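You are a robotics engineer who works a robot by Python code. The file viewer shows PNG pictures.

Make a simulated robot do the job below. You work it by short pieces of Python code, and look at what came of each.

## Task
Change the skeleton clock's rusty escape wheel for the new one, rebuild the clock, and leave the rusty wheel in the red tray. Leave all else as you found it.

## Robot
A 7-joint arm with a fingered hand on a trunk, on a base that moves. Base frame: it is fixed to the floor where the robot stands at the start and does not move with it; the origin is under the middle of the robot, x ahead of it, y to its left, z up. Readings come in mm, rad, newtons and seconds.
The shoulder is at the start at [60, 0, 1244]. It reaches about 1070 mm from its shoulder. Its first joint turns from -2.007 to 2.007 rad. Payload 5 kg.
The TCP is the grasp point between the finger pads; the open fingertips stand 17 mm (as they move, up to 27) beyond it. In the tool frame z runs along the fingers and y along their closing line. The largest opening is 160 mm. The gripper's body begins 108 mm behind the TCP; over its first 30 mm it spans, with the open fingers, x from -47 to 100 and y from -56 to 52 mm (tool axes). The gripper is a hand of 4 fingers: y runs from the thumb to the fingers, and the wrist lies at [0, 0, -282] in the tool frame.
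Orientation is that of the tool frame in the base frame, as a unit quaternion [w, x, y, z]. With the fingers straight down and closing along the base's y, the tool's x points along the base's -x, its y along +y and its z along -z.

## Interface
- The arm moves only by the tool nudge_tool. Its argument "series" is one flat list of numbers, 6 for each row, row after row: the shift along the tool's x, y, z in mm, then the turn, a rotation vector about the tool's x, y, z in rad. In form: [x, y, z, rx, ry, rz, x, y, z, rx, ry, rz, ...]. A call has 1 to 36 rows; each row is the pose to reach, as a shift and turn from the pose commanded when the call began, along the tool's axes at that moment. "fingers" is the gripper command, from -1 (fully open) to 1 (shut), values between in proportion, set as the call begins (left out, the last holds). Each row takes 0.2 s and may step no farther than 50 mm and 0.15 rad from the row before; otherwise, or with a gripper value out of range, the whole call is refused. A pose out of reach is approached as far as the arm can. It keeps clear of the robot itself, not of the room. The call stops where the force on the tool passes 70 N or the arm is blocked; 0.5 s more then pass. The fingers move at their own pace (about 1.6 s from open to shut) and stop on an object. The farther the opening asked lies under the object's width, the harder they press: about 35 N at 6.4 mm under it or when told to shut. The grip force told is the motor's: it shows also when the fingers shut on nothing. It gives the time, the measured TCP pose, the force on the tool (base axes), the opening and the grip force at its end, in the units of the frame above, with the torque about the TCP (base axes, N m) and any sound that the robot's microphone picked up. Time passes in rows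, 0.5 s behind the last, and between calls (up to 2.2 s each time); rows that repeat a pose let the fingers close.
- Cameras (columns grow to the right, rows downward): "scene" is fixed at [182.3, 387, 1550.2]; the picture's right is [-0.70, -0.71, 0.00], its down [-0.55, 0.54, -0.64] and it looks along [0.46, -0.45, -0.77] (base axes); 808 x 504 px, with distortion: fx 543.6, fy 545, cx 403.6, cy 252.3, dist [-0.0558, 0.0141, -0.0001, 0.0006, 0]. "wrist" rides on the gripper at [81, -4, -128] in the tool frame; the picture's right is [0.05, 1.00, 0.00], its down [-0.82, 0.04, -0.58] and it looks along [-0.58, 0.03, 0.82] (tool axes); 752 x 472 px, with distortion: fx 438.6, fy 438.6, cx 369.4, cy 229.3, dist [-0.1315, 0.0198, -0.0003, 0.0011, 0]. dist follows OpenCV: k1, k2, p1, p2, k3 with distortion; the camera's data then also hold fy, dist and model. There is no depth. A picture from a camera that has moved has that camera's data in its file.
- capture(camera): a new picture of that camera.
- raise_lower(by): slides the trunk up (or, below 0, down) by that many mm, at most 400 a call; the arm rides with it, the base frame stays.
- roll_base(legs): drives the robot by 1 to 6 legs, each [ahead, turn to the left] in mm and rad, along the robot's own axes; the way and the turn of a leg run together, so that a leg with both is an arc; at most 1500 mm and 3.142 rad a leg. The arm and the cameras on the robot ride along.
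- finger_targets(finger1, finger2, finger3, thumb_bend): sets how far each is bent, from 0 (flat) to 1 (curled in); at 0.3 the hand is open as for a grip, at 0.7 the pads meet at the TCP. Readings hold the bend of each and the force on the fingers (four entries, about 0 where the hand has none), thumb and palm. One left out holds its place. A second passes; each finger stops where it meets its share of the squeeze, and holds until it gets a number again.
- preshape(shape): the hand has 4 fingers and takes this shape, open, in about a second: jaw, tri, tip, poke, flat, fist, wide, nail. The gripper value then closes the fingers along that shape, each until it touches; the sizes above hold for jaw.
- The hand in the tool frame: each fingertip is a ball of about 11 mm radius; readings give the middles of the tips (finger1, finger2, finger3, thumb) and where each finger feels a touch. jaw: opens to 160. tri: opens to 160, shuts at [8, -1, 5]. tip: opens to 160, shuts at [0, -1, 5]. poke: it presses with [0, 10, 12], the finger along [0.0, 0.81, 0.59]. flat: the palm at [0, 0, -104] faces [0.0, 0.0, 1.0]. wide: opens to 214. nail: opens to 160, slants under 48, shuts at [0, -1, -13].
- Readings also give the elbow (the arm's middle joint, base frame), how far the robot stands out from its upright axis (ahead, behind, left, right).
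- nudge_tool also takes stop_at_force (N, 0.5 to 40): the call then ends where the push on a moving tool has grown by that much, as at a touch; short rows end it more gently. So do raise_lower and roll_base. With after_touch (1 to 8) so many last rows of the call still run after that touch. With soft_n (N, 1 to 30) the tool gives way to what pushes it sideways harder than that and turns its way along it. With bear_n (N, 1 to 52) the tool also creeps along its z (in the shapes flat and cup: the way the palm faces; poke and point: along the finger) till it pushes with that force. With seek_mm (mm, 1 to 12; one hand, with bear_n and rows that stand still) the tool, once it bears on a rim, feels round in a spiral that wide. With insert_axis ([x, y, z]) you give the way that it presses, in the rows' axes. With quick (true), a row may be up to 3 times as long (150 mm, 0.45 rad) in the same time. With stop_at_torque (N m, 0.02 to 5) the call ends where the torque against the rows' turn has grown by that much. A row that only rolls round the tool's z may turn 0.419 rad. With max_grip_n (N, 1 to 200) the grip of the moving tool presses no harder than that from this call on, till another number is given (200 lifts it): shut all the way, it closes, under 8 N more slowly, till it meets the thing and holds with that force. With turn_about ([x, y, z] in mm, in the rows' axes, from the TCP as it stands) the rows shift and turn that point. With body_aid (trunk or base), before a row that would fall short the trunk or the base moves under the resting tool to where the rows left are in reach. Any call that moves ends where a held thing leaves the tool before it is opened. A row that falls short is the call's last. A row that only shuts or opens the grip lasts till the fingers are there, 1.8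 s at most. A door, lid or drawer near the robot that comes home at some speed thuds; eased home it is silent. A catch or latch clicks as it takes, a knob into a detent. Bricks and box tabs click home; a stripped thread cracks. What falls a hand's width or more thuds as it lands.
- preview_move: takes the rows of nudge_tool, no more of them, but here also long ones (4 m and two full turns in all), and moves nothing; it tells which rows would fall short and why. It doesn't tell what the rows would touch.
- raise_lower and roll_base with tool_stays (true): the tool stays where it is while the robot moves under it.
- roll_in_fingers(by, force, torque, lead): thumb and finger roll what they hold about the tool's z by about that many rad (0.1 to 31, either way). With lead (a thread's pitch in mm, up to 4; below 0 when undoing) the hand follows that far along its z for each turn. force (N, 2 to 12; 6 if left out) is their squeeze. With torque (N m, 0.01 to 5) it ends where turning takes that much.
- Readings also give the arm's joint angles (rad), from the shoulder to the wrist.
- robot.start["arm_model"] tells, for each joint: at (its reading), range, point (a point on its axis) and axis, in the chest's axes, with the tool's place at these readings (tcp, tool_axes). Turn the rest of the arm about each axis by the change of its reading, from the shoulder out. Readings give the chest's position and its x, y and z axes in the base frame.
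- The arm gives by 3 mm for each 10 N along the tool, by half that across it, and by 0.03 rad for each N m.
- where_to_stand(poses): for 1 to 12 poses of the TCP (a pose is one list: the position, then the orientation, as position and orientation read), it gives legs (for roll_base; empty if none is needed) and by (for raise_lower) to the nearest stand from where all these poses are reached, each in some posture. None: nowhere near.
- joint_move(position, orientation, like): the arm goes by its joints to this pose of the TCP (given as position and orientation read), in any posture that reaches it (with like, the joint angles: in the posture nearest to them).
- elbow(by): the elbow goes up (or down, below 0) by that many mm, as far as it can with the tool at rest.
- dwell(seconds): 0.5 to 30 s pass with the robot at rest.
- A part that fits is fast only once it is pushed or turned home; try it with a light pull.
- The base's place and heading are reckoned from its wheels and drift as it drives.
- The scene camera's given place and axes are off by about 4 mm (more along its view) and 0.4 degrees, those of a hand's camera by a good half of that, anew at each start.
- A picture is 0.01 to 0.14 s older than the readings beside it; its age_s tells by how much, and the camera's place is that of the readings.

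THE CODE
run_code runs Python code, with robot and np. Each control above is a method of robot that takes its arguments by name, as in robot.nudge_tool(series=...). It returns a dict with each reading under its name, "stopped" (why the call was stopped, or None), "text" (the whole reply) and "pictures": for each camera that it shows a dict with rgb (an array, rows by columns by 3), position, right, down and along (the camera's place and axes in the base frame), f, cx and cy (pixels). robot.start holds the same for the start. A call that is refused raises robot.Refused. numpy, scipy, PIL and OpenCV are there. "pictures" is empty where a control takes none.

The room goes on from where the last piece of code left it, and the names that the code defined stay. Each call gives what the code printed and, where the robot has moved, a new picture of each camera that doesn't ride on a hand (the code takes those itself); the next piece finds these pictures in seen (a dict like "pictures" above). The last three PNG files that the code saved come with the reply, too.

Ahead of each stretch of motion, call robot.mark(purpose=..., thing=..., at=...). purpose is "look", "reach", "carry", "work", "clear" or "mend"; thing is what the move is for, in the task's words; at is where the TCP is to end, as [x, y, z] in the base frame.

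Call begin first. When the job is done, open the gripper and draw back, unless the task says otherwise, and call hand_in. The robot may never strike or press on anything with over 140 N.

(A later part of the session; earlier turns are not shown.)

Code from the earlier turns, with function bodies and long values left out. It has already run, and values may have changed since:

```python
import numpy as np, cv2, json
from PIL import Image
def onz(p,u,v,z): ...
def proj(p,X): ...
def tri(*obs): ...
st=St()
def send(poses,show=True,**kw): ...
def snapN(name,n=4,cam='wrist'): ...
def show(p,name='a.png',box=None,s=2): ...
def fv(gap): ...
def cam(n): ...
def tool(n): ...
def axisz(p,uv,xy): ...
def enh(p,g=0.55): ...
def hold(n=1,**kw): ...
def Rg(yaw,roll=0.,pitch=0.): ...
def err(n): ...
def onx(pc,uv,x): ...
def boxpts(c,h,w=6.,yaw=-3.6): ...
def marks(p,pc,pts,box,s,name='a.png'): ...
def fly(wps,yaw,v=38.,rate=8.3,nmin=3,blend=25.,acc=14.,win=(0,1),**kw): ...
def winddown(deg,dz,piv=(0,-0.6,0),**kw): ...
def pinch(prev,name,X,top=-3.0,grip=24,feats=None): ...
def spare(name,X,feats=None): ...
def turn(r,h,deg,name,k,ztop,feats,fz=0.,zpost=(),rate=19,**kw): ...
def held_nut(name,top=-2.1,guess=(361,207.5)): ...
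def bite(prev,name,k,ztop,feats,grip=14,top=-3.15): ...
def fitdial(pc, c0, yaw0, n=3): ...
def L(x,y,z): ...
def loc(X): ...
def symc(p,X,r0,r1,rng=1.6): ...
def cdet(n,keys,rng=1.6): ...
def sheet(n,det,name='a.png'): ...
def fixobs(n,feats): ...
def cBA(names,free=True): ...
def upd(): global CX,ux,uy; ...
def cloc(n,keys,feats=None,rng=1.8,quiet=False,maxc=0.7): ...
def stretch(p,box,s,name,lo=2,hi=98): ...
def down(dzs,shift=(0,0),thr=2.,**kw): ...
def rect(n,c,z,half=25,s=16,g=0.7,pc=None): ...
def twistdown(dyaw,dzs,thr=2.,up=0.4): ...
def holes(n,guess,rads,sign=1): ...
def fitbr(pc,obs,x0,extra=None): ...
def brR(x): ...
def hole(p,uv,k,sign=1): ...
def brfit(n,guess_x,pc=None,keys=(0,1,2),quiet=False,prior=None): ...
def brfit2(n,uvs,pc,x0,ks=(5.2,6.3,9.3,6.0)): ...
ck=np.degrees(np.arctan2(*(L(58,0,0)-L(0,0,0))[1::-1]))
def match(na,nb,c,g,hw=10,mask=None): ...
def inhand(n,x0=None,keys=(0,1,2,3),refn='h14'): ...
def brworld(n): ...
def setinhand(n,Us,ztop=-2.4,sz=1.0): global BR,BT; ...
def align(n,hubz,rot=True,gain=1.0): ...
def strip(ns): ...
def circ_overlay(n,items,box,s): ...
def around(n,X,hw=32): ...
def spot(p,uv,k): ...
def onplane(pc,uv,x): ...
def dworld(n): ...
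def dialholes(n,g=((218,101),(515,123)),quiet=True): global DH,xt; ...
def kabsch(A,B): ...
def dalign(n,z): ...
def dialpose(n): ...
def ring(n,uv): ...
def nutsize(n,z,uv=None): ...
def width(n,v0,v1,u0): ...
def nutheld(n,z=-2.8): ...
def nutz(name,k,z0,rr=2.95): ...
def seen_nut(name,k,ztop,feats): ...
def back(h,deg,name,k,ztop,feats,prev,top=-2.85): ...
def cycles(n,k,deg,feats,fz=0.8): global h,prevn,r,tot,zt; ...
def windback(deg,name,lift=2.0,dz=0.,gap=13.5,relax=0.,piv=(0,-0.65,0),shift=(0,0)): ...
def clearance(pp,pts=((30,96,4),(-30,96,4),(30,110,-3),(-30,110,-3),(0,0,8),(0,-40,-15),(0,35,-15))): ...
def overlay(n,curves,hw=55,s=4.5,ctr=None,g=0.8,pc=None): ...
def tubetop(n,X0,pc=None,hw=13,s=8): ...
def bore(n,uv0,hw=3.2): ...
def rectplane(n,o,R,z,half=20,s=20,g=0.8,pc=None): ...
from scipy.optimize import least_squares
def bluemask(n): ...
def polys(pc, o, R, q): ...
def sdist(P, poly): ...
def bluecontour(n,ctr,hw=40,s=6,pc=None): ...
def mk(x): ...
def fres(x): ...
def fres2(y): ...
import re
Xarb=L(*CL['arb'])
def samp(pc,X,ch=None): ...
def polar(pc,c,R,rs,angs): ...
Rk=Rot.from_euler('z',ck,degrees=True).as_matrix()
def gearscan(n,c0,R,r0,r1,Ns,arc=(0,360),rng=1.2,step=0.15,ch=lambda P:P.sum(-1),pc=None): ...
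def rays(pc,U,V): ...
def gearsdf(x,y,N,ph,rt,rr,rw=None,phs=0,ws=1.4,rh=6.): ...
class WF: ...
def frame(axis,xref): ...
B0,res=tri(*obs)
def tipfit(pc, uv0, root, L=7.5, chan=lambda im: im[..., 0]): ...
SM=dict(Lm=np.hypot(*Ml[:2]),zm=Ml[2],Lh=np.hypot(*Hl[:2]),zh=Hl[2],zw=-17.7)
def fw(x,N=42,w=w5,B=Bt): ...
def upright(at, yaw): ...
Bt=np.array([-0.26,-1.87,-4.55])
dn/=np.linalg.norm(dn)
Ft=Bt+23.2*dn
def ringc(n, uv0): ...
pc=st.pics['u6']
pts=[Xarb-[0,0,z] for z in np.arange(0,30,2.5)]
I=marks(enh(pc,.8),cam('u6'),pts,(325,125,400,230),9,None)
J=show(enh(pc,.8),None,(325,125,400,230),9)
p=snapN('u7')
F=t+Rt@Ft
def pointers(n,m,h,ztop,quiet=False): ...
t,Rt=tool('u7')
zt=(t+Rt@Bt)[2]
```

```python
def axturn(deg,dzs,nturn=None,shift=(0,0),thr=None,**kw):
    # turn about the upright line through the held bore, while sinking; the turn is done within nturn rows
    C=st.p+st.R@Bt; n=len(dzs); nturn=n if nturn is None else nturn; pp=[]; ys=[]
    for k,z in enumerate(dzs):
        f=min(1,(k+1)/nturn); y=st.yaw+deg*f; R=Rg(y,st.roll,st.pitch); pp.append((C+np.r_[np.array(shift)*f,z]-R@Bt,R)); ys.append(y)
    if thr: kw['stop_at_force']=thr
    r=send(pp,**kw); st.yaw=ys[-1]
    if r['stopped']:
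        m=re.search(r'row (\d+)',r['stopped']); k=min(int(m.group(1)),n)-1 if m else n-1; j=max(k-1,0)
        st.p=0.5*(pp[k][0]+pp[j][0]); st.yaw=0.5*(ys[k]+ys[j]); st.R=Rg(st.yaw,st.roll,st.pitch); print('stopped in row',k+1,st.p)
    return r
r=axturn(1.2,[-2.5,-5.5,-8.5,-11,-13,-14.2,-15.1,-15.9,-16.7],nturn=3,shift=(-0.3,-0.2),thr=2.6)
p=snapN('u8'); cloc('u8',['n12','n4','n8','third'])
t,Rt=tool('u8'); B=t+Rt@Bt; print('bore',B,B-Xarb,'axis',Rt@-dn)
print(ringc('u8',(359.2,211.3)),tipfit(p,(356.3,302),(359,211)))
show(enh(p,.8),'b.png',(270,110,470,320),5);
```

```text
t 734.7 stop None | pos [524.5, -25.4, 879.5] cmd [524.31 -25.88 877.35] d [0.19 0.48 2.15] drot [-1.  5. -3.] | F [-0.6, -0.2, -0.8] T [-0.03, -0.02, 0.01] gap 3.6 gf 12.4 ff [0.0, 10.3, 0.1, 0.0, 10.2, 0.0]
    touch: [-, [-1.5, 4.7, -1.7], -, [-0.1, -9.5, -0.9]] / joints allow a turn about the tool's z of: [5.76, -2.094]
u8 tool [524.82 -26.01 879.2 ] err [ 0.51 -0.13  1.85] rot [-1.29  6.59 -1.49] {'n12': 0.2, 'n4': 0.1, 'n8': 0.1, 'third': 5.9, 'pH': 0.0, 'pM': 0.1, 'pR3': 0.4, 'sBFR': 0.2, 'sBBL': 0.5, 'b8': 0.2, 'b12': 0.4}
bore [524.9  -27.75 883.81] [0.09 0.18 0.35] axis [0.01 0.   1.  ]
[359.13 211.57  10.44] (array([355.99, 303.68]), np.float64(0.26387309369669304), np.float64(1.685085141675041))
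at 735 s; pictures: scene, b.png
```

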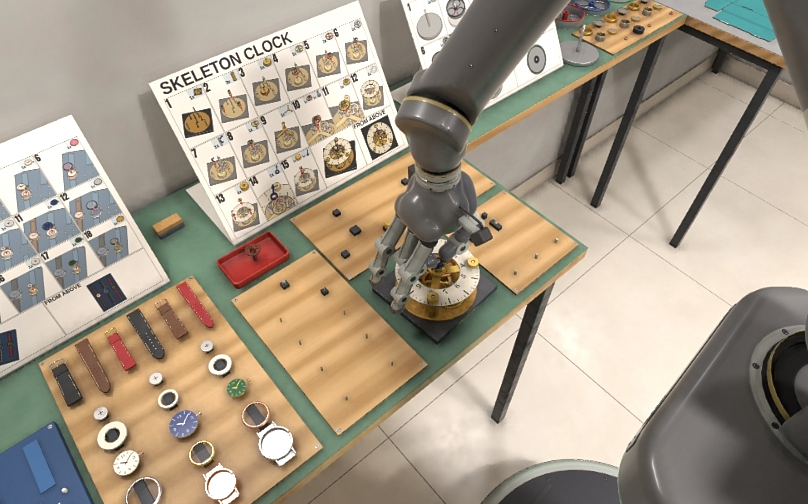

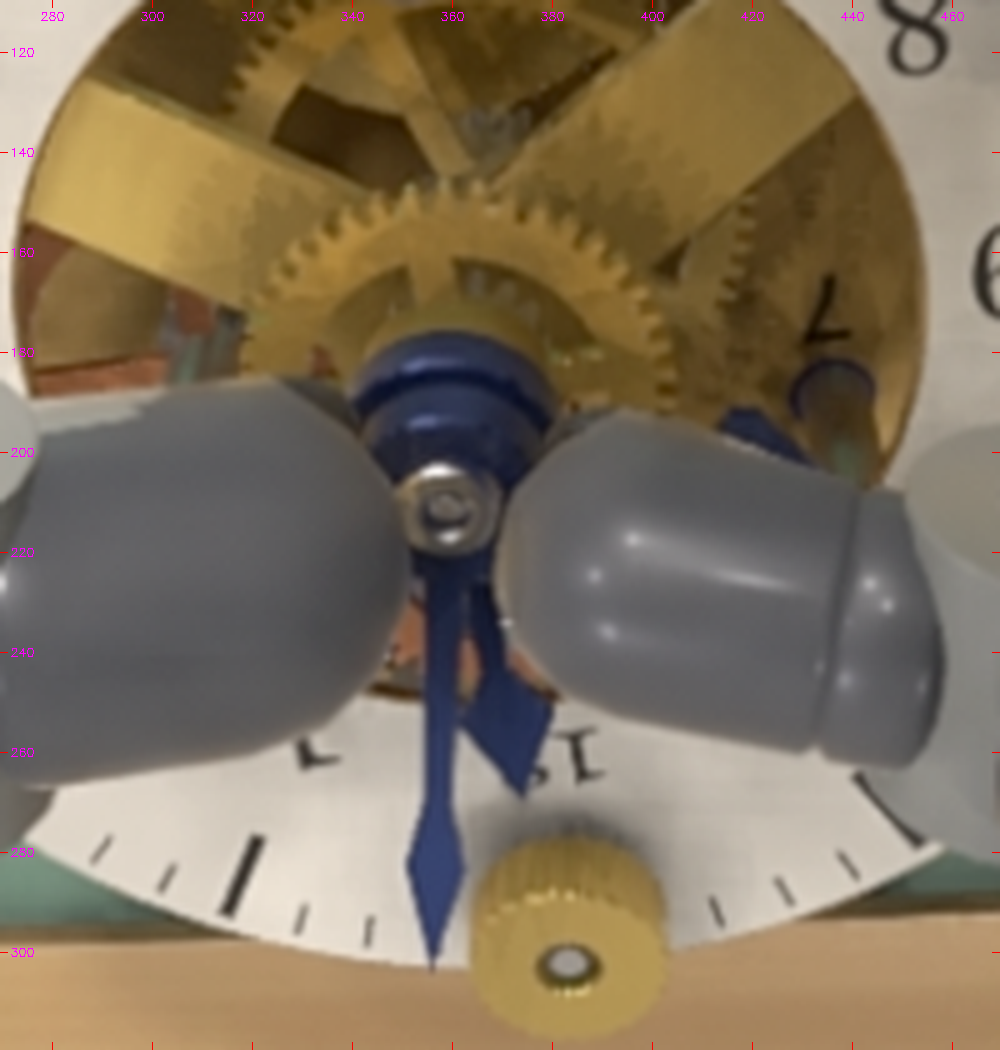

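```python
a=pointers('u8',(356.0,303.7),(374.3,269.2),B[2])
robot.mark(purpose='work',thing='the minute hand, set to 12',at=[float(st.p[0]),float(st.p[1]),float(st.p[2]-1.2)])
C=st.p+st.R@Bt; deg=-a[0]+0.3; pp=[]
for f,z in zip([0,0.05,.25,.5,.75,.95,1,1],[-.7,-1.2,-1.2,-1.2,-1.2,-1.2,-1.2,-1.2]):
    R=Rg(st.yaw+deg*f,st.roll,st.pitch); pp.append((C+[0,0,z]-R@Bt,R))
r=send(pp,stop_at_force=3.); st.yaw+=deg
p=snapN('u9'); cloc('u9',['n12','n4','n8'])
t,Rt=tool('u9'); B=t+Rt@Bt; print('bore',B,B-Xarb,'axis',Rt@-dn)
show(enh(p,.8),'b.png',(270,110,470,320),5);
```

```text
tip [570.8 -36.4 880.6] len 46.7 angle from 12 -11.68
  tip [558.2 -27.2 874.7] len 33.4 angle from 12 -0.01
t 736.5 stop None | pos [524.5, -24.8, 877.7] cmd [523.95 -25.93 876.15] d [0.55 1.13 1.55] drot [ 3.  3. -0.] | F [0.9, -0.8, 0.0] T [0.02, -0.01, -0.01] gap 3.6 gf 12.0 ff [0.0, 10.1, 0.0, 0.0, 10.4, 0.0]
    touch: [-, [-1.3, 5.3, -2.0], -, [-0.1, -8.7, -0.6]] / joints allow a turn about the tool's z of: [6.109, -1.92]
u9 tool [524.26 -26.01 877.1 ] err [ 0.31 -0.08  0.95] rot [ 1.98  1.22 -0.99] {'n12': 0.3, 'n4': 0.1, 'n8': 0.1, 'pH': 0.1, 'pM': 0.1, 'pD': 0.5, 'sBBL': 0.3, 'sBFL': 0.4, 'sLBR': 0.1, 'bS': 0.2, 'b8': 0.1, 'b12': 0.2}
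bore [524.67 -27.73 881.7 ] [-0.14  0.21 -1.75] axis [ 0. -0.  1.]
at 737 s; pictures: scene, b.png
```

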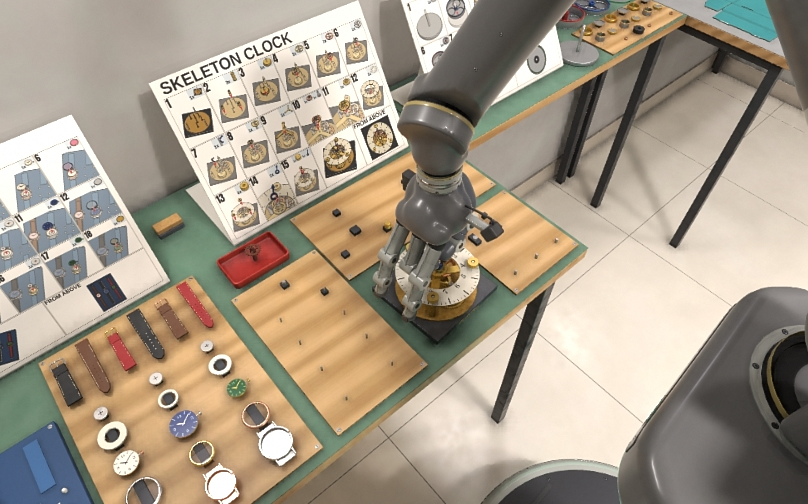

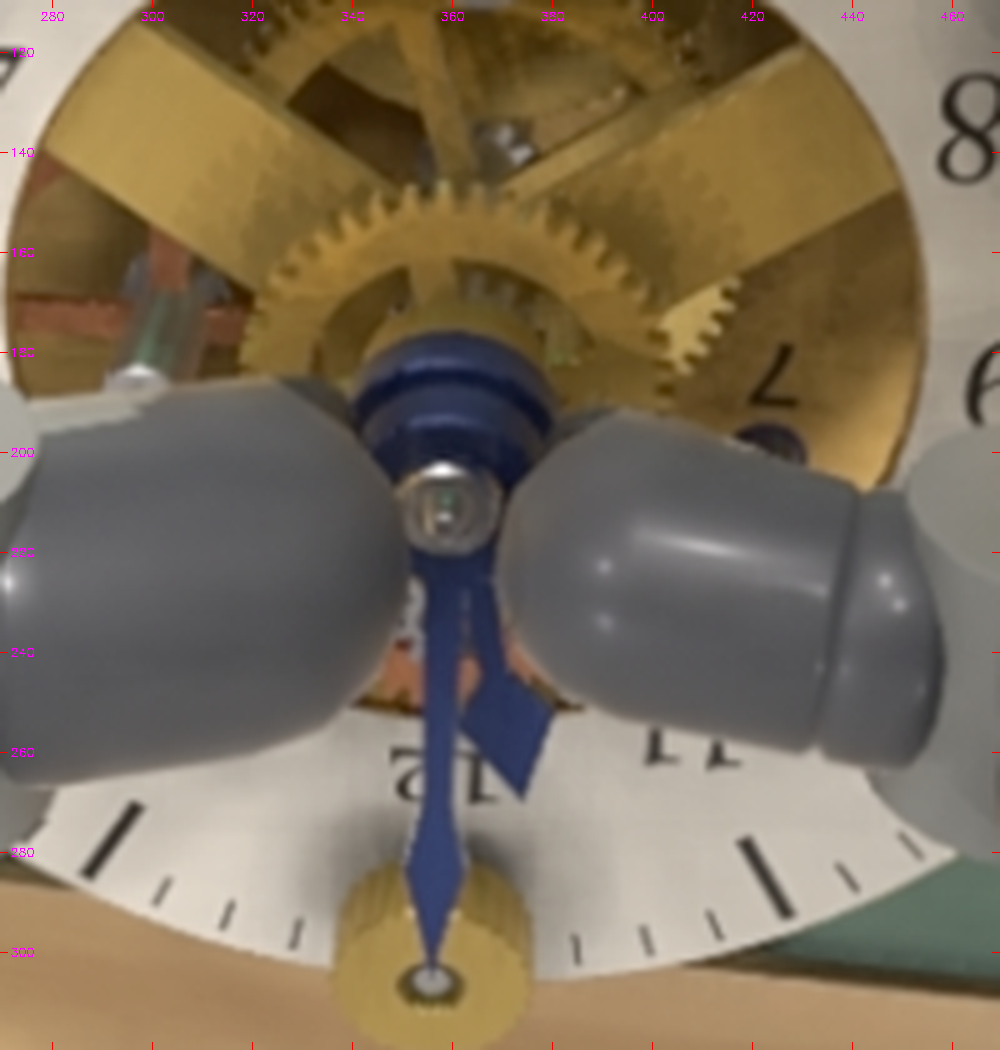

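```python
ims=[]
cMw=Xarb[:2]+Rk[:2,:2]@[19.5,0]
for n in ['u7','u8','u9','j8']:
    I=rect(n,cMw,858.8,half=19,s=18,g=0.65)
    cv2.circle(I,(342,342),int(14.6*18),(0,255,0),1); cv2.circle(I,(342,342),int(9.6*18),(0,255,0),1); ims.append(I)
Image.fromarray(np.vstack([np.hstack(ims[:2]),np.hstack(ims[2:])])).save('a.png')
p=snapN('sc_u9',8,'scene'); a=show(enh(p,.8),None,(405,240,470,305),10); b=show(enh(st.pics['sc_a'],.8),None,(405,240,470,305),10)
Image.fromarray(np.hstack([a,b])).save('b.png')
```

```text
at 737 s; pictures: a.png, b.png
```

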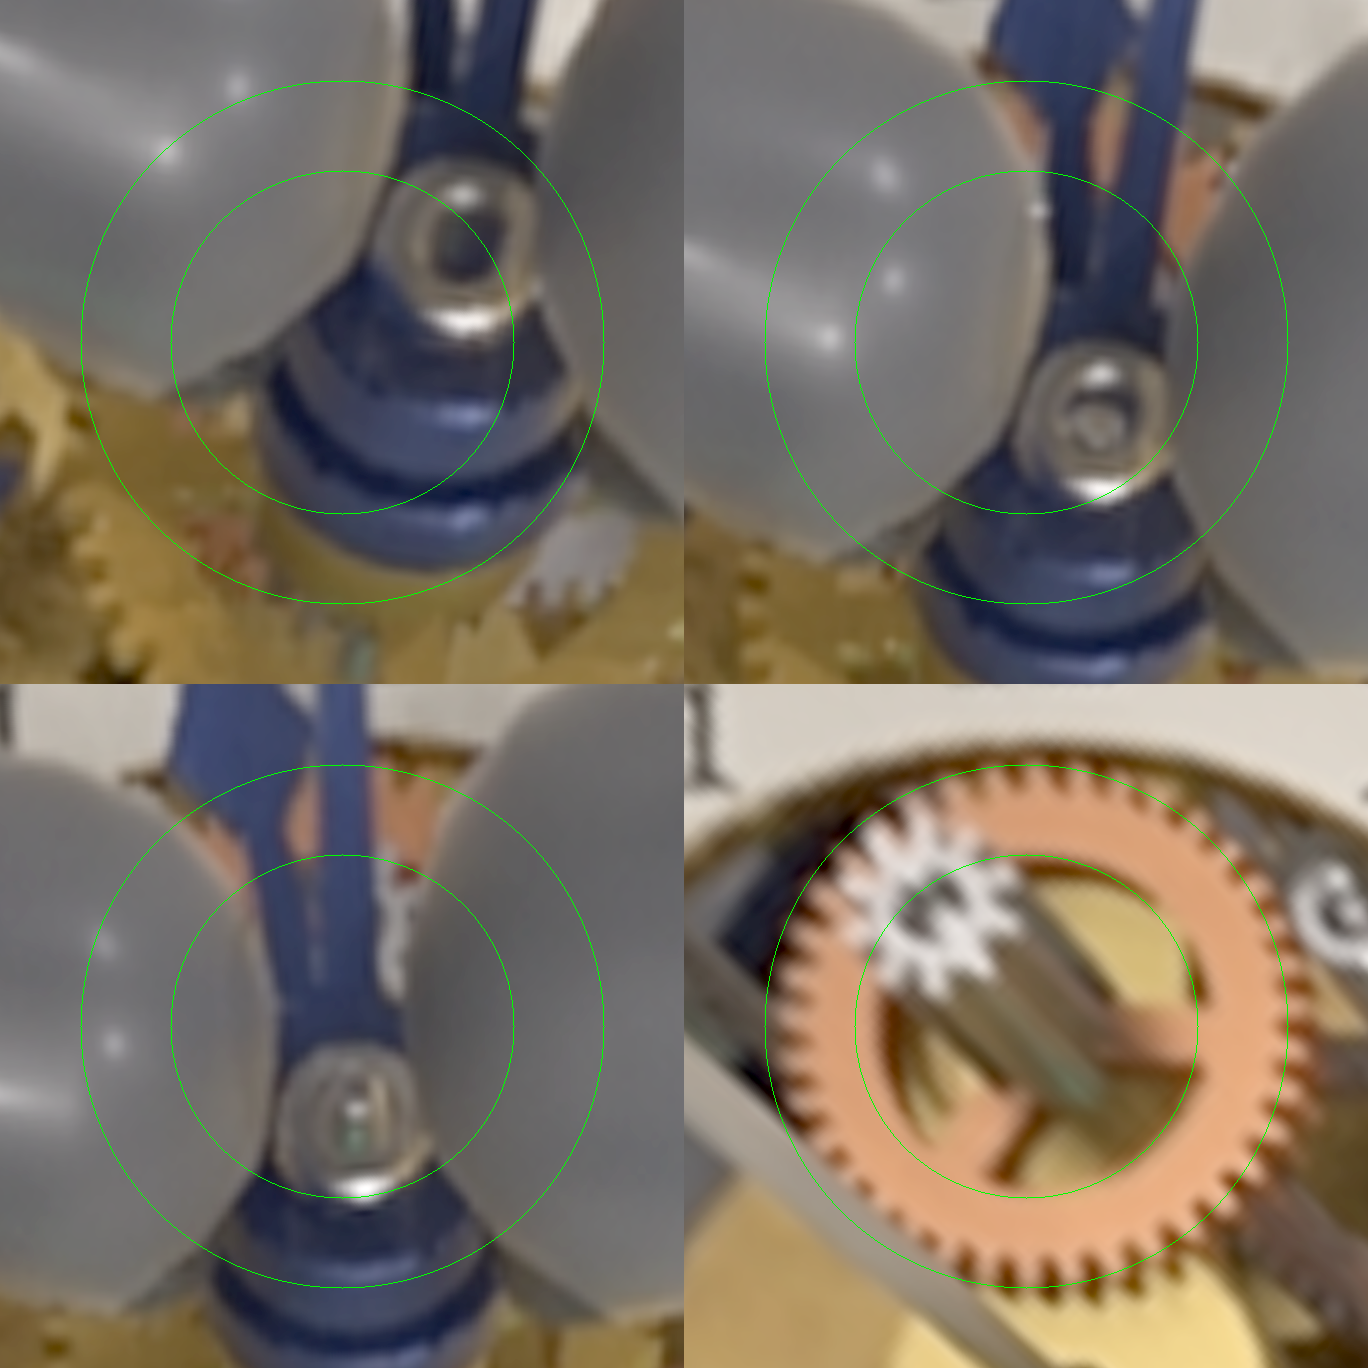

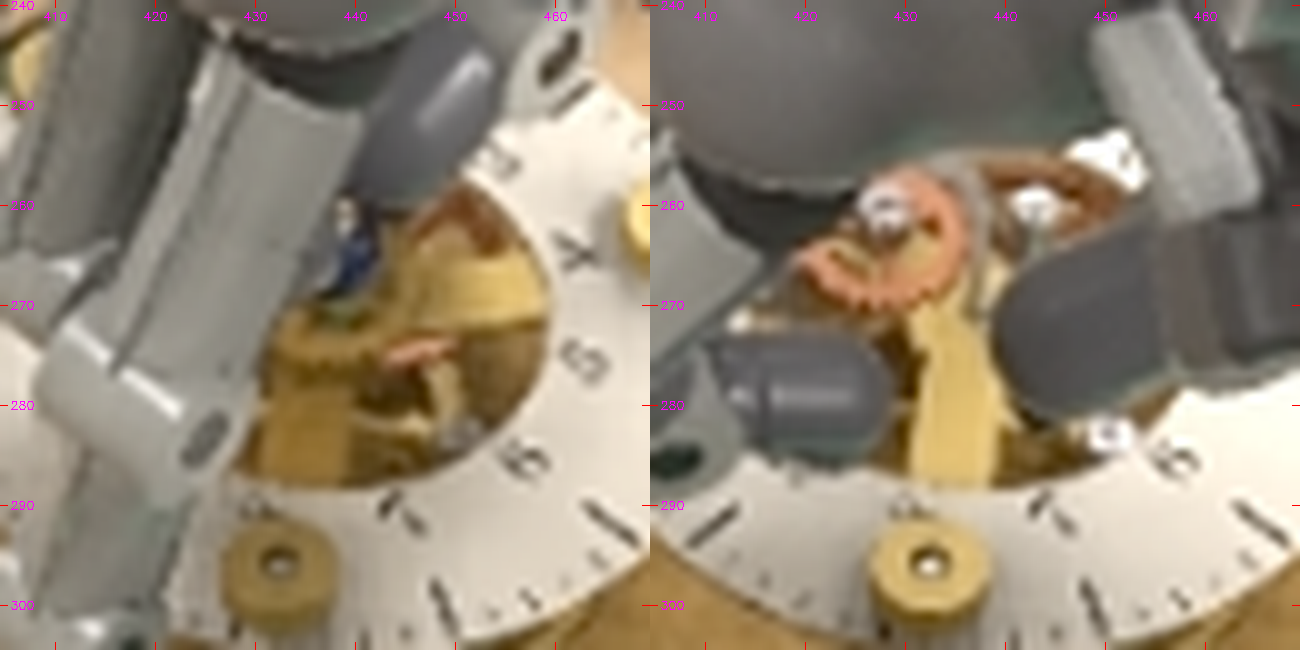

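```python
for i,(P,R_,r_) in enumerate(st.log[:34]):
    t=r_.get('text',''); m=re.search(r'(sound|heard).*',t); sh=re.search(r'shape: (\w+)',t)
    print(i,round(r_['t'],1),np.round(P,1),r_['finger_gap'],r_['grasp_force'],r_['force'],r_.get('stopped'),m.group(0) if m else '',sh.group(1) if sh else '')
for i,(P,R_,r_) in enumerate(st.log):
    t=r_.get('text',''); m=re.search(r'(sound|heard|click|thud).*',t)
    if m: print(i,round(r_['t'],1),np.round(P,1),m.group(0))
a=show(st.pics['card'],None,(140,20,420,250),5); Image.fromarray(a).save('a.png')
show(enh(st.pics['c1'],.9),'b.png',(150,340,600,472),3.3);
```

```text
0 3.1 [ 700.  -40. 1030.] 159.9 0.2 [1.1, -0.3, 0.8] None  jaw
1 4.9 [545. -35. 965.] 159.9 0.0 [0.0, -0.2, 0.5] None  jaw
2 7.7 [528. -32. 918.] 52.6 0.0 [0.1, -0.8, -0.9] None  nail
3 12.4 [529.9 -31.4 909. ] 30.8 0.0 [0.2, -0.2, 0.8] None  tip
4 13.7 [530.  -31.9 888.8] 27.4 0.1 [-0.7, 0.0, 0.6] None  tip
5 15.4 [530.  -31.9 888.8] 11.4 11.8 [-1.4, -0.4, 0.5] None  tip
6 16.5 [530.  -31.9 891.8] 10.8 12.5 [0.1, -0.2, 0.6] None heard: pop tip
7 17.9 [508.  20. 915.] 10.8 11.9 [0.5, 0.0, 0.0] None  tip
8 20.2 [717.1 -16.5 835.5] 10.8 12.2 [0.1, 0.0, -1.1] None  tip
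9 21.6 [681.  -61.8 828.5] 10.8 11.5 [-0.6, 0.2, -0.5] None  tip
10 23.9 [682.1 -62.1 818.5] 10.1 11.7 [0.2, 0.0, 0.6] stopped in row 9: the force on the tool changed by as much as was asked; the commanded pose now lies on the row's line, as far along as the tool got  tip
11 25.4 [682.1 -62.2 823.4] 24.6 0.2 [0.4, -0.1, -0.8] None  tip
12 31.8 [529.3 -33.9 912. ] 25.8 0.0 [1.0, -0.4, 0.4] None  tip
13 33.0 [528.6 -33.4 885.6] 25.8 0.1 [-0.5, 0.4, -1.0] None  tip
14 34.7 [528.3 -32.7 885.9] 10.3 11.7 [0.5, 0.0, -0.2] None  tip
15 37.0 [528.3 -32.7 902.9] 10.4 12.3 [1.4, 0.3, 0.7] None  tip
16 38.8 [528.6 -33.7 927.9] 0.0 7.0 [0.3, 0.1, 0.2] stopped in row 7: the held thing left the tool; the commanded pose is now the measured one  tip
17 41.1 [531.7 -61.6 899.2] 18.1 0.0 [0.0, 0.5, 0.7] None  tip
18 42.2 [531.6 -60.5 880. ] 15.4 0.1 [-0.6, 0.2, -0.4] None  tip
19 45.2 [532.7 -61.  873. ] 16.0 0.0 [-4.6, 0.6, 12.3] None  tip
20 51.0 [532.4 -60.8 875.2] 15.7 0.1 [-0.3, 1.7, 3.6] None  tip
21 52.4 [532.4 -60.8 875.2] 0.7 3.6 [0.8, 0.8, 2.9] None  tip
22 54.3 [534.3 -59.9 905. ] 14.7 0.0 [-0.5, -0.1, -0.1] None  tip
23 60.3 [534.3 -59.9 893. ] 24.6 0.0 [-0.4, -0.3, 0.1] None  nail
24 62.2 [532.9 -60.2 864.6] 17.0 0.0 [0.6, 1.0, 0.7] None  nail
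25 63.6 [532.6 -60.2 860.6] 17.1 0.1 [-0.3, -0.3, 3.1] None  nail
26 64.4 [533.2 -60.8 860.5] 17.2 0.1 [-0.3, -0.7, 0.2] None  nail
27 65.7 [533.2 -60.8 860.5] 5.9 4.7 [-0.4, -0.5, 1.0] None  nail
28 67.3 [532.6 -61.5 866.5] 5.8 5.2 [0.3, 0.5, -0.4] None  nail
29 71.7 [ 508.  -225.   831.5] 5.3 5.0 [-0.4, 0.4, -1.3] None  nail
30 72.6 [ 508.  -225.   822.5] 5.3 4.7 [0.6, -1.0, 0.2] None  nail
31 73.7 [ 508. -225.  822.] 5.3 5.0 [-0.6, 0.4, 0.1] stopped in row 3: the force on the tool changed by as much as was asked; the commanded pose now lies on the row's line, as far along as the tool got  nail
32 77.2 [ 498.4 -213.   841.1] 25.5 0.1 [0.4, 0.3, 0.1] None  nail
33 79.9 [491.3 -77.7 880. ] 16.4 0.1 [-0.1, -0.5, -0.2] None  nail
6 16.5 [530.  -31.9 891.8] heard: pop
at 737 s; pictures: a.png, b.png
```

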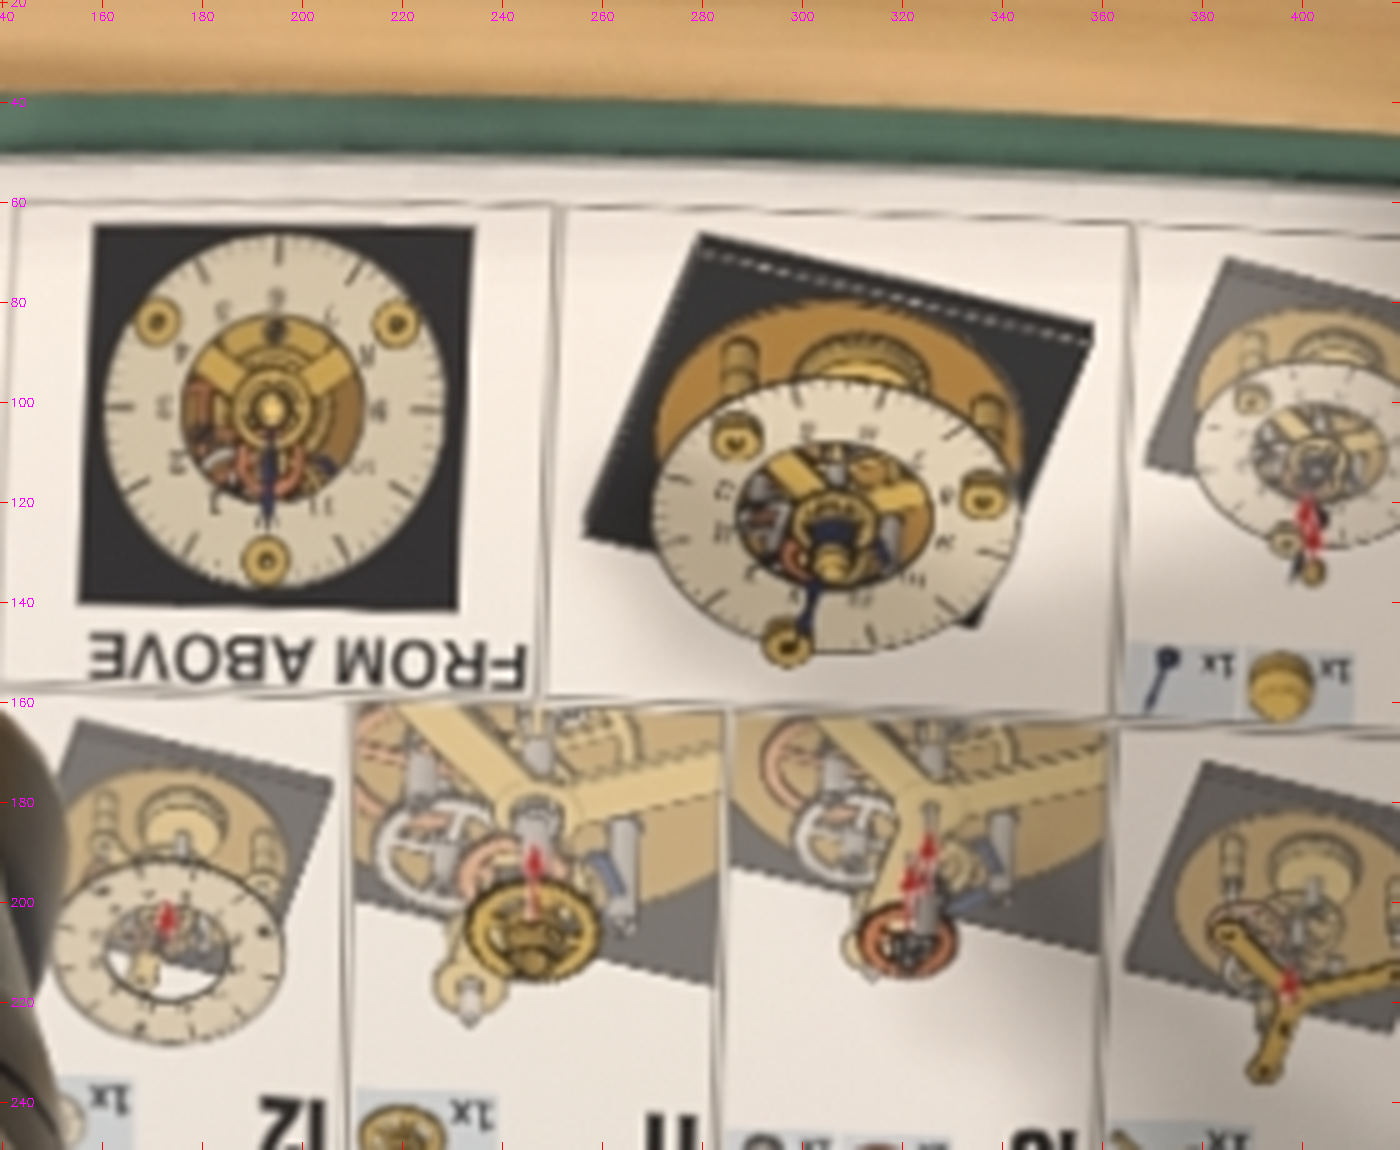

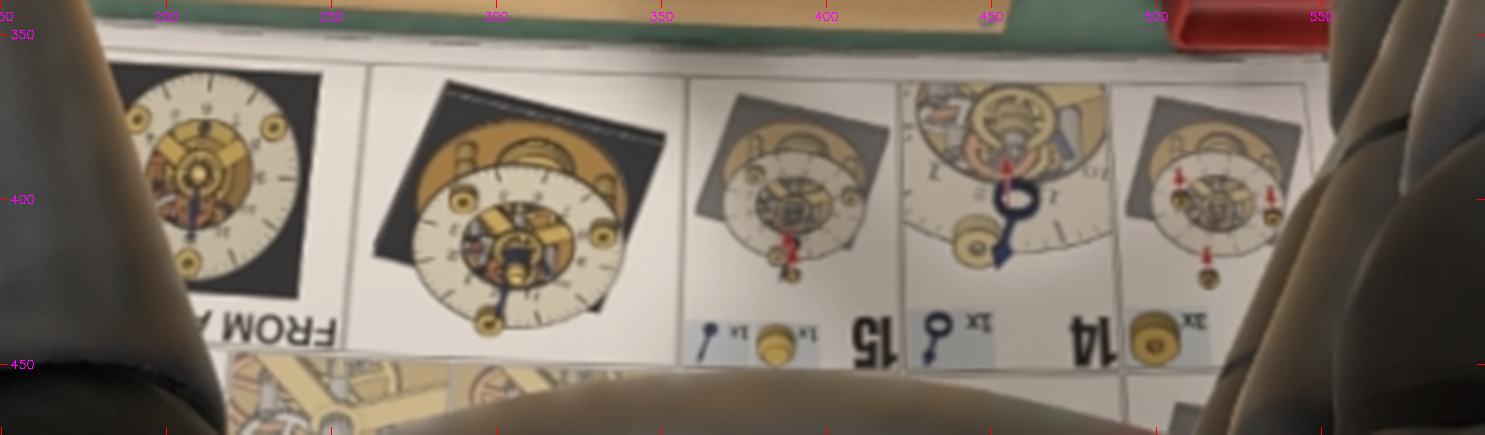

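```python
robot.mark(purpose='carry',thing='the hands with their wheels',at=[float(st.p[0]),float(st.p[1]),float(st.p[2]-3)])
r=down([-0.7,-1.4,-2.0,-2.5,-3.0,-3.4,-3.8,-4.2,-4.6],shift=(0.1,-0.15),thr=2.8)
p=snapN('u10'); cloc('u10',['n12','n4','n8'])
t,Rt=tool('u10'); B=t+Rt@Bt; print('bore',B,B-Xarb,'axis',Rt@-dn)
print(ringc('u10',(359.2,211.3)),ringc('u9',(359.2,211.3)))
show(enh(p,.8),'b.png',(270,110,470,320),5);
```

```text
t 738.3 stop stopped in row 6: the force on the tool changed by as much as was asked; the commanded pose now lies on the row's line, as far along as the tool got | pos [524.7, -26.2, 875.3] cmd [524.05 -26.08 871.55] d [ 0.65 -0.12  3.75] drot [ 1.  3. -2.] | F [-0.1, 0.1, 2.4] T [-0.03, 0.05, 0.03] gap 3.4 gf 11.4 ff [0.1, 10.8, 0.0, 0.0, 10.7, 0.0]
    touch: [-, [-0.8, 4.9, -1.9], -, [0.3, -8.9, -1.1]] / joints allow a turn about the tool's z of: [5.934, -1.92] / stopped in row 6: the force on the tool changed by as much as was asked; the commanded pose now lies on the row's line, as far along as the tool got
stopped between -3.0 -3.4 st.p [524.05 -26.08 872.95]
u10 tool [524.44 -26.11 875.12] err [ 0.39 -0.03  2.16] rot [ 1.47  1.79 -0.98] {'n12': 0.5, 'n4': 0.0, 'n8': 0.1, 'pH': 0.1, 'pM': 0.2, 'pD': 0.1, 'sBBL': 0.8, 'sBFL': 0.4, 'sLBR': 0.2, 'bS': 0.1, 'b8': 0.1, 'b12': 0.1}
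bore [524.85 -27.82 879.72] [ 0.05  0.11 -3.74] axis [ 0. -0.  1.]
[358.89 211.55  10.47] [359.26 211.42  10.46]
at 738 s; pictures: scene, b.png
```

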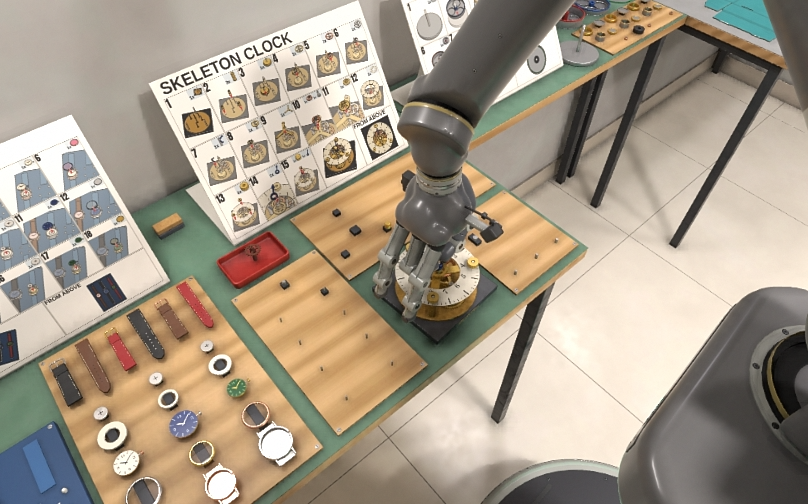

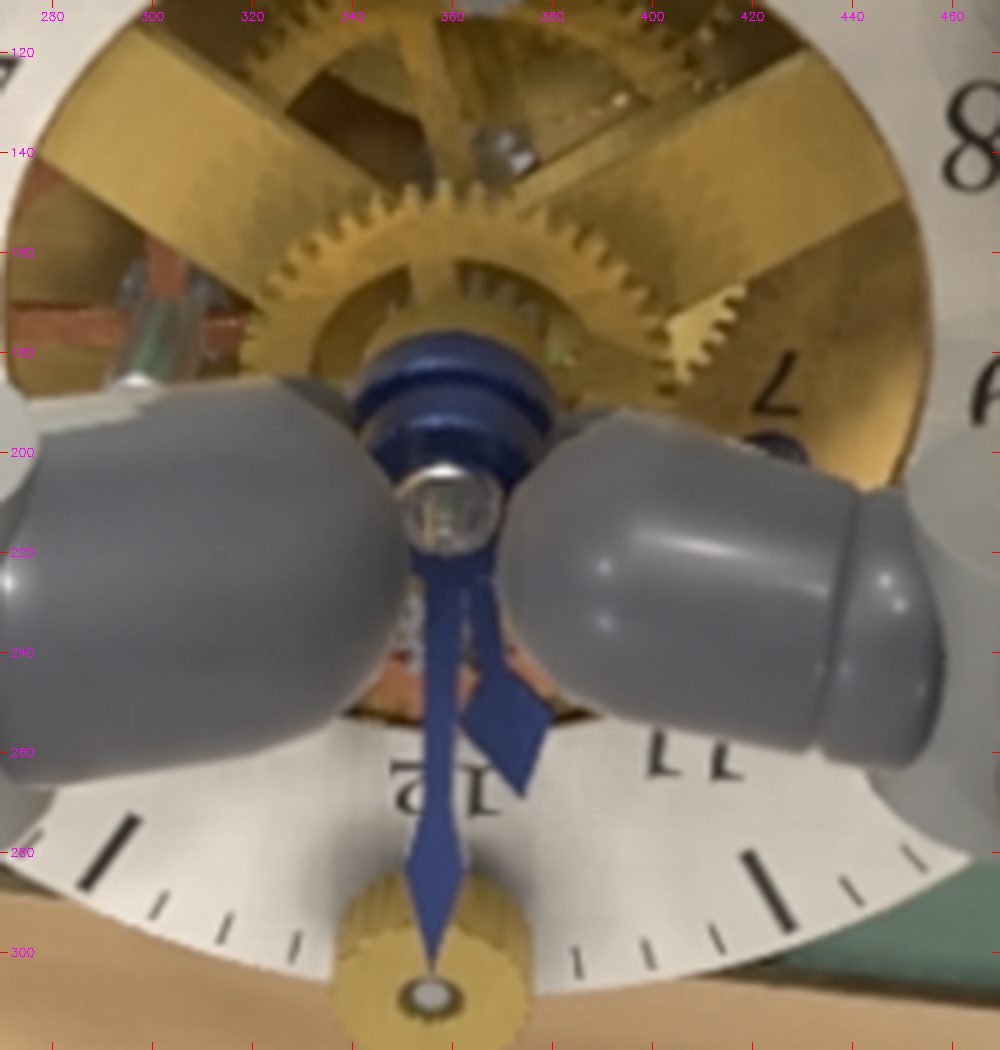

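```python
def rel(X): return Rk.T@(np.array(X)-np.r_[Xarb[:2],0])
for uv in ((380.2,253),(361.3,254.3),(374.3,269.3)): print(rel(onz(cam('u10'),*uv,870.5)))
for uv in ((354.6,260),(359.9,260),(355.9,303.7)): print(rel(onz(cam('u10'),*uv,876.4)))
e=err('u10').copy(); e[2]=1.2
Pn=np.r_[Xarb[:2],0]+Rk@np.array([26.5,0.8,867.6]); print(Pn)
robot.mark(purpose='reach',thing='the hour hand, to set it to 12',at=[float(x) for x in Pn])
P0=st.p.copy(); Rn=Rg(ck,-5.,0.)
mid=lambda f:Rg(st.yaw+f*(ck-st.yaw),st.roll+f*(-5-st.roll),st.pitch*(1-f))
Pc=Pn-e
pp=[(P0+[0,0,0.5],st.R),(P0+[0,0,1.5],st.R),(np.r_[P0[:2]*0.85+Pc[:2]*0.15,P0[2]+2.2],mid(.15)),(np.r_[P0[:2]*0.5+Pc[:2]*0.5,P0[2]+2.2],mid(.5)),(np.r_[P0[:2]*0.15+Pc[:2]*0.85,P0[2]+1.5],mid(.85)),(np.r_[Pc[:2],P0[2]-0.5],Rn),(np.r_[Pc[:2],Pc[2]+3.5],Rn),(np.r_[Pc[:2],Pc[2]+3.5],Rn)]
r=send(pp,fingers=fv(22)); st.yaw,st.roll,st.pitch=ck,-5.,0.
p=snapN('u11'); cloc('u11',['n12','n4','n8'])
print(rel(tool('u11')[0])); print(r['text'][r['text'].find('fingertips'):][:110])
show(enh(p,.8),'b.png',(270,80,470,290),5);
```

```text
[ 24.56   8.8  870.5 ]
[ 25.73   1.35 870.5 ]
[ 32.99   6.91 870.5 ]
[ 24.18  -1.02 876.4 ]
[ 24.03   1.02 876.4 ]
[ 47.07   0.15 876.4 ]
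[551.28 -26.54 867.6 ]
t 741.0 stop None | pos [551.3, -26.4, 871.1] cmd [550.89 -26.51 869.9 ] d [0.41 0.11 1.2 ] drot [5. 1. 2.] | F [0.5, 0.2, 0.0] T [-0.01, -0.01, 0.01] gap 21.4 gf 0.1 ff [0.0, 0.0, 0.0, 0.0, 0.0, 0.0]
    joints allow a turn about the tool's z of: [5.934, -1.92]
u11 tool [551.16 -26.49 872.55] err [0.27 0.03 2.65] rot [4.17 2.25 0.26] {'n12': 0.2, 'n4': 0.1, 'n8': 0.1, 'pH': 0.2, 'pM': 0.1, 'pE': 0.0, 'pF': 0.4, 'sBBL': 0.1, 'sBFL': 0.4, 'sLBR': 0.2, 'bS': 0.2, 'b8': 0.2, 'b12': 0.1}
[ 26.38   0.86 872.55]
fingertips: [[30.3, 124.4, -14.9], [0.1, 22.5, -10.8], [-30.3, 124.6, -15.3], [0.2, -23.8, -13.3]]
joint angle
at 741 s; pictures: scene, b.png
```

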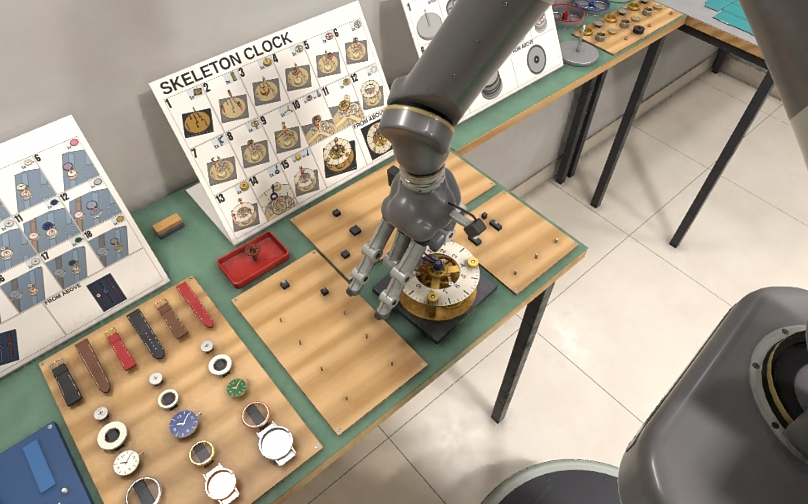

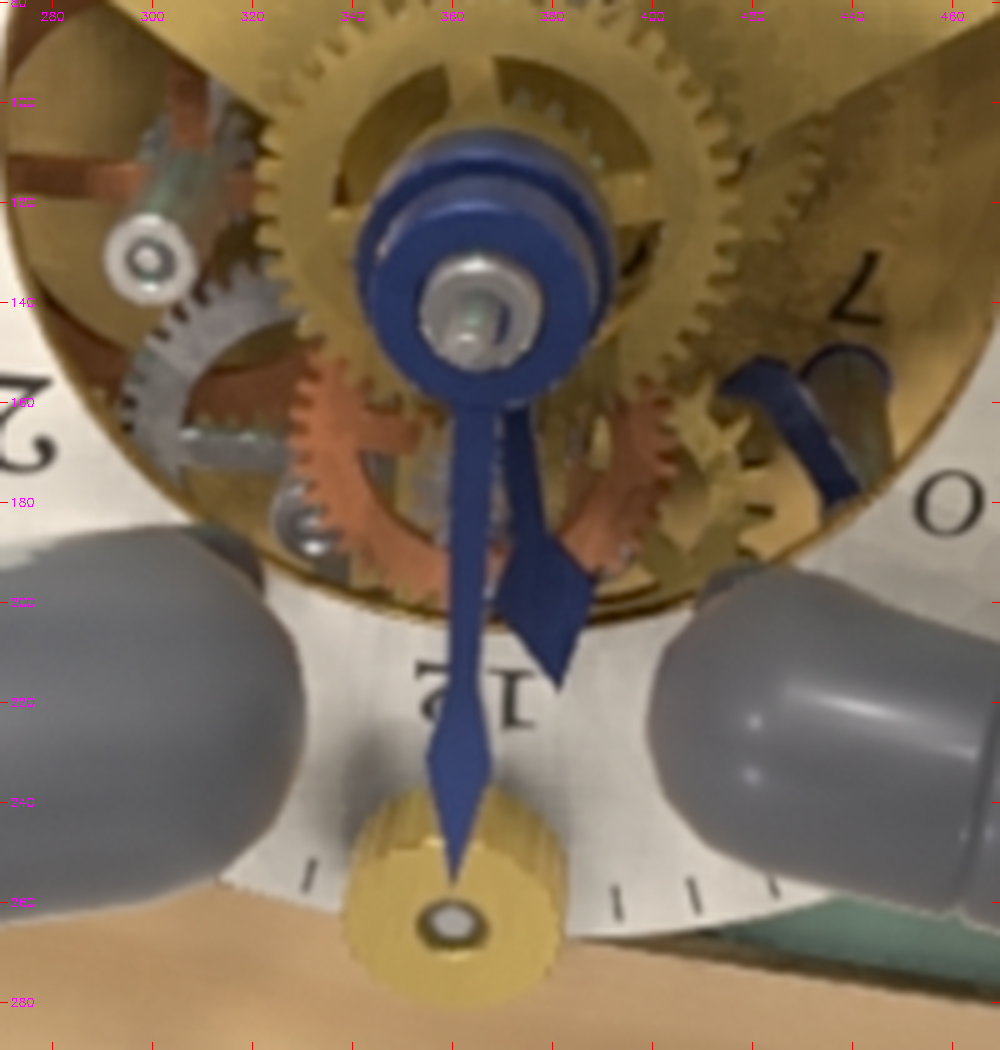

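```python
def hubfit(n,z0=879.2):
    # height of the minute hub from its outline, on the arbor's axis
    pc=cam(n); P=bluecontour(n,np.r_[Xarb[:2],z0-5],hw=34)
    def f(x):
        ps=polys(pc,np.r_[x[:2],x[2]],np.eye(3),[-6,-1.84,7.37,-11.15,-8,8.57]); return np.minimum(sdist(P,ps[0]),sdist(P,ps[1]))/0.4
    return f
print(tri((cam('u10'),358.9,211.4),(cam('u11'),365.9,142.2)))
print(axisz(cam('u10'),(358.9,211.4),Xarb[:2]),axisz(cam('u11'),(365.9,142.2),Xarb[:2]))
d=Rk@np.array([-0.9,0,0]); 
r=down([-1.5,-3,-4.1,-4.7,-4.7],shift=d[:2],thr=3.)
p=snapN('u12'); cloc('u12',['n12','n4','n8'])
print(rel(tool('u12')[0]))
print(tri((cam('u10'),358.9,211.4),(cam('u11'),365.9,142.2)))
show(enh(p,.8),'b.png',(270,80,470,290),5);
```

```text
(array([523.51, -27.56, 881.92]), [0.35, 0.35])
(np.float64(880.0071753759865), np.float64(0.001085013587810042), np.float64(151.95810938613917)) (np.float64(878.6474133999021), np.float64(0.5281373192837391), np.float64(138.19483478856372))
t 742.2 stop None | pos [550.4, -26.1, 868.2] cmd [549.99 -26.53 865.2 ] d [0.41 0.43 3.  ] drot [ 5. -1.  2.] | F [0.3, -0.2, -0.1] T [0.02, 0.03, 0.02] gap 21.4 gf 0.1 ff [0.0, 0.0, 0.0, 0.1, 0.0, 0.0]
    joints allow a turn about the tool's z of: [5.934, -2.094]
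u12 tool [549.94 -26.69 867.6 ] err [-0.05 -0.16  2.4 ] rot [4.16 0.91 1.11] {'n12': 0.2, 'n4': 0.1, 'n8': 0.2, 'pH': 0.1, 'pM': 0.3, 'pE': 0.0, 'pF': 0.4, 'sBBL': 0.4, 'sBFL': 0.4, 'sLBR': 0.1, 'bS': 0.2, 'b8': 0.2, 'b12': 0.2}
[ 25.16   0.69 867.6 ]
(array([523.51, -27.56, 881.92]), [0.35, 0.35])
at 742 s; pictures: scene, b.png
```

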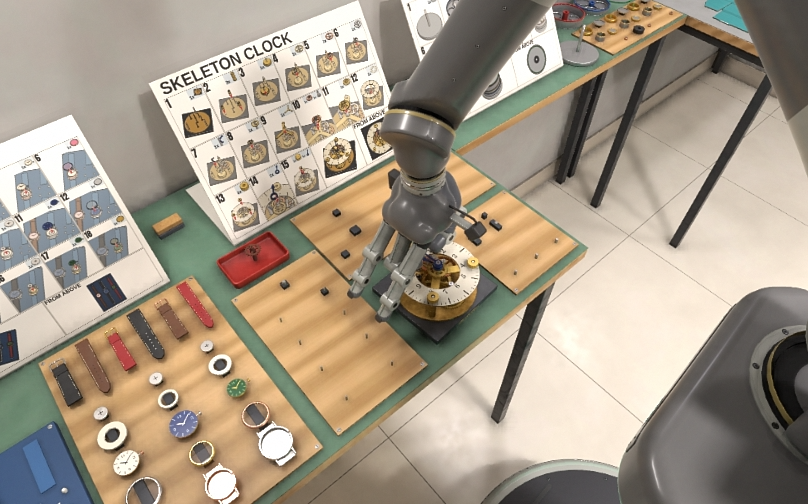

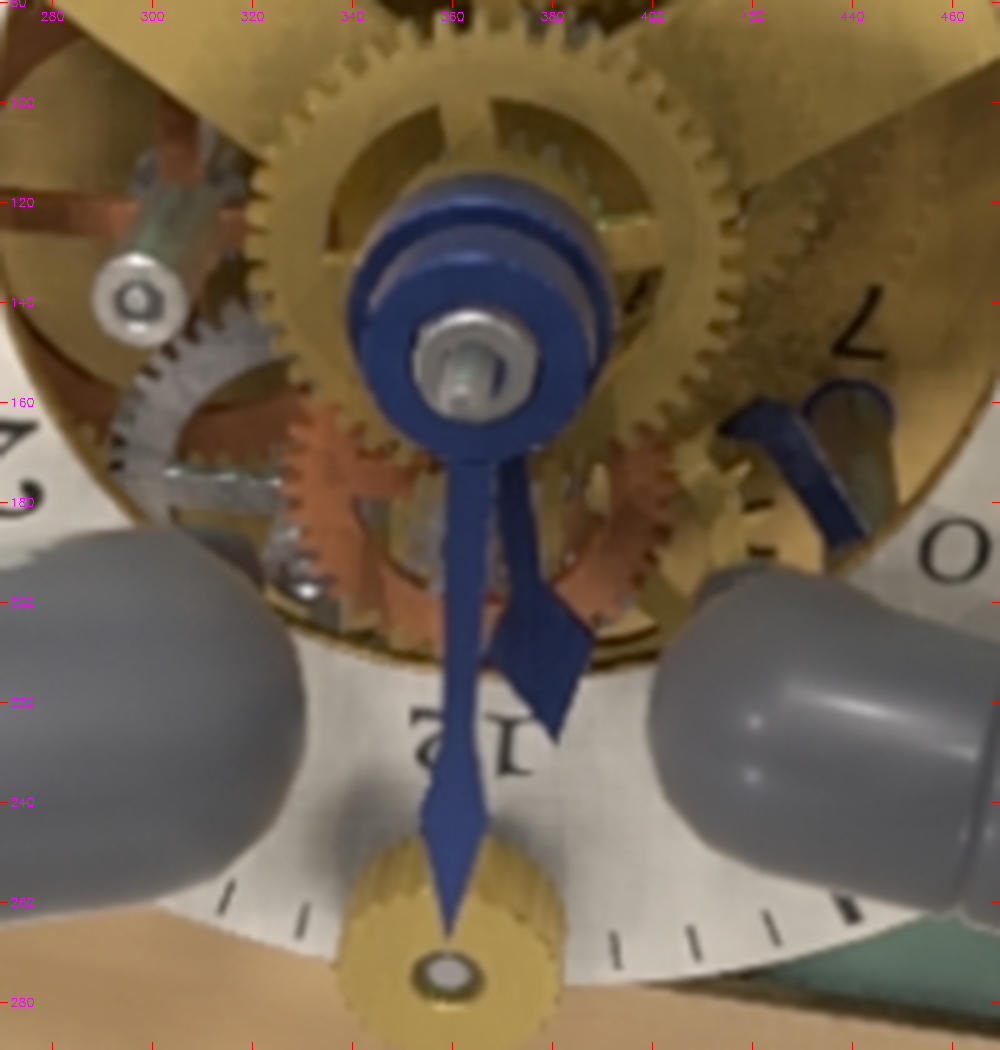

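```python
robot.mark(purpose='work',thing='the hour hand, set to 12',at=[float(x) for x in tool('u12')[0]])
r=hold(3,fingers=fv(3.2),max_grip_n=4)
print(r['text'][r['text'].find('fingertips'):][:110])
p=snapN('u13'); cloc('u13',['n12','n4','n8'])
print(rel(tool('u13')[0]))
show(enh(p,.8),'b.png',(270,80,470,290),5);
```

```text
t 744.0 stop None | pos [550.4, -26.1, 868.3] cmd [549.99 -26.53 865.2 ] d [0.41 0.43 3.1 ] drot [ 5. -1.  2.] | F [-0.3, 0.0, -0.2] T [0.01, -0.02, -0.03] gap 3.4 gf 0.0 ff [0.0, 0.1, 0.0, 0.0, 0.0, 0.1]
    mean force: [0.09, -0.09, -0.02] / joints allow a turn about the tool's z of: [5.934, -2.094]
fingertips: [[30.3, 124.4, -14.9], [-0.4, 12.0, -12.0], [-30.3, 124.6, -15.3], [-0.8, -14.7, -13.7]]
joint ang
u13 tool [549.92 -26.8  867.66] err [-0.08 -0.27  2.46] rot [4.13 0.83 0.79] {'n12': 0.1, 'n4': 0.1, 'n8': 0.2, 'pH': 0.2, 'pM': 0.3, 'pE': 0.2, 'pF': 0.4, 'sRBL': 0.2, 'sBBL': 0.4, 'sLBR': 0.0, 'bS': 0.2, 'b8': 0.2, 'b12': 0.2}
[ 25.13   0.57 867.66]
at 744 s; pictures: scene, b.png
```

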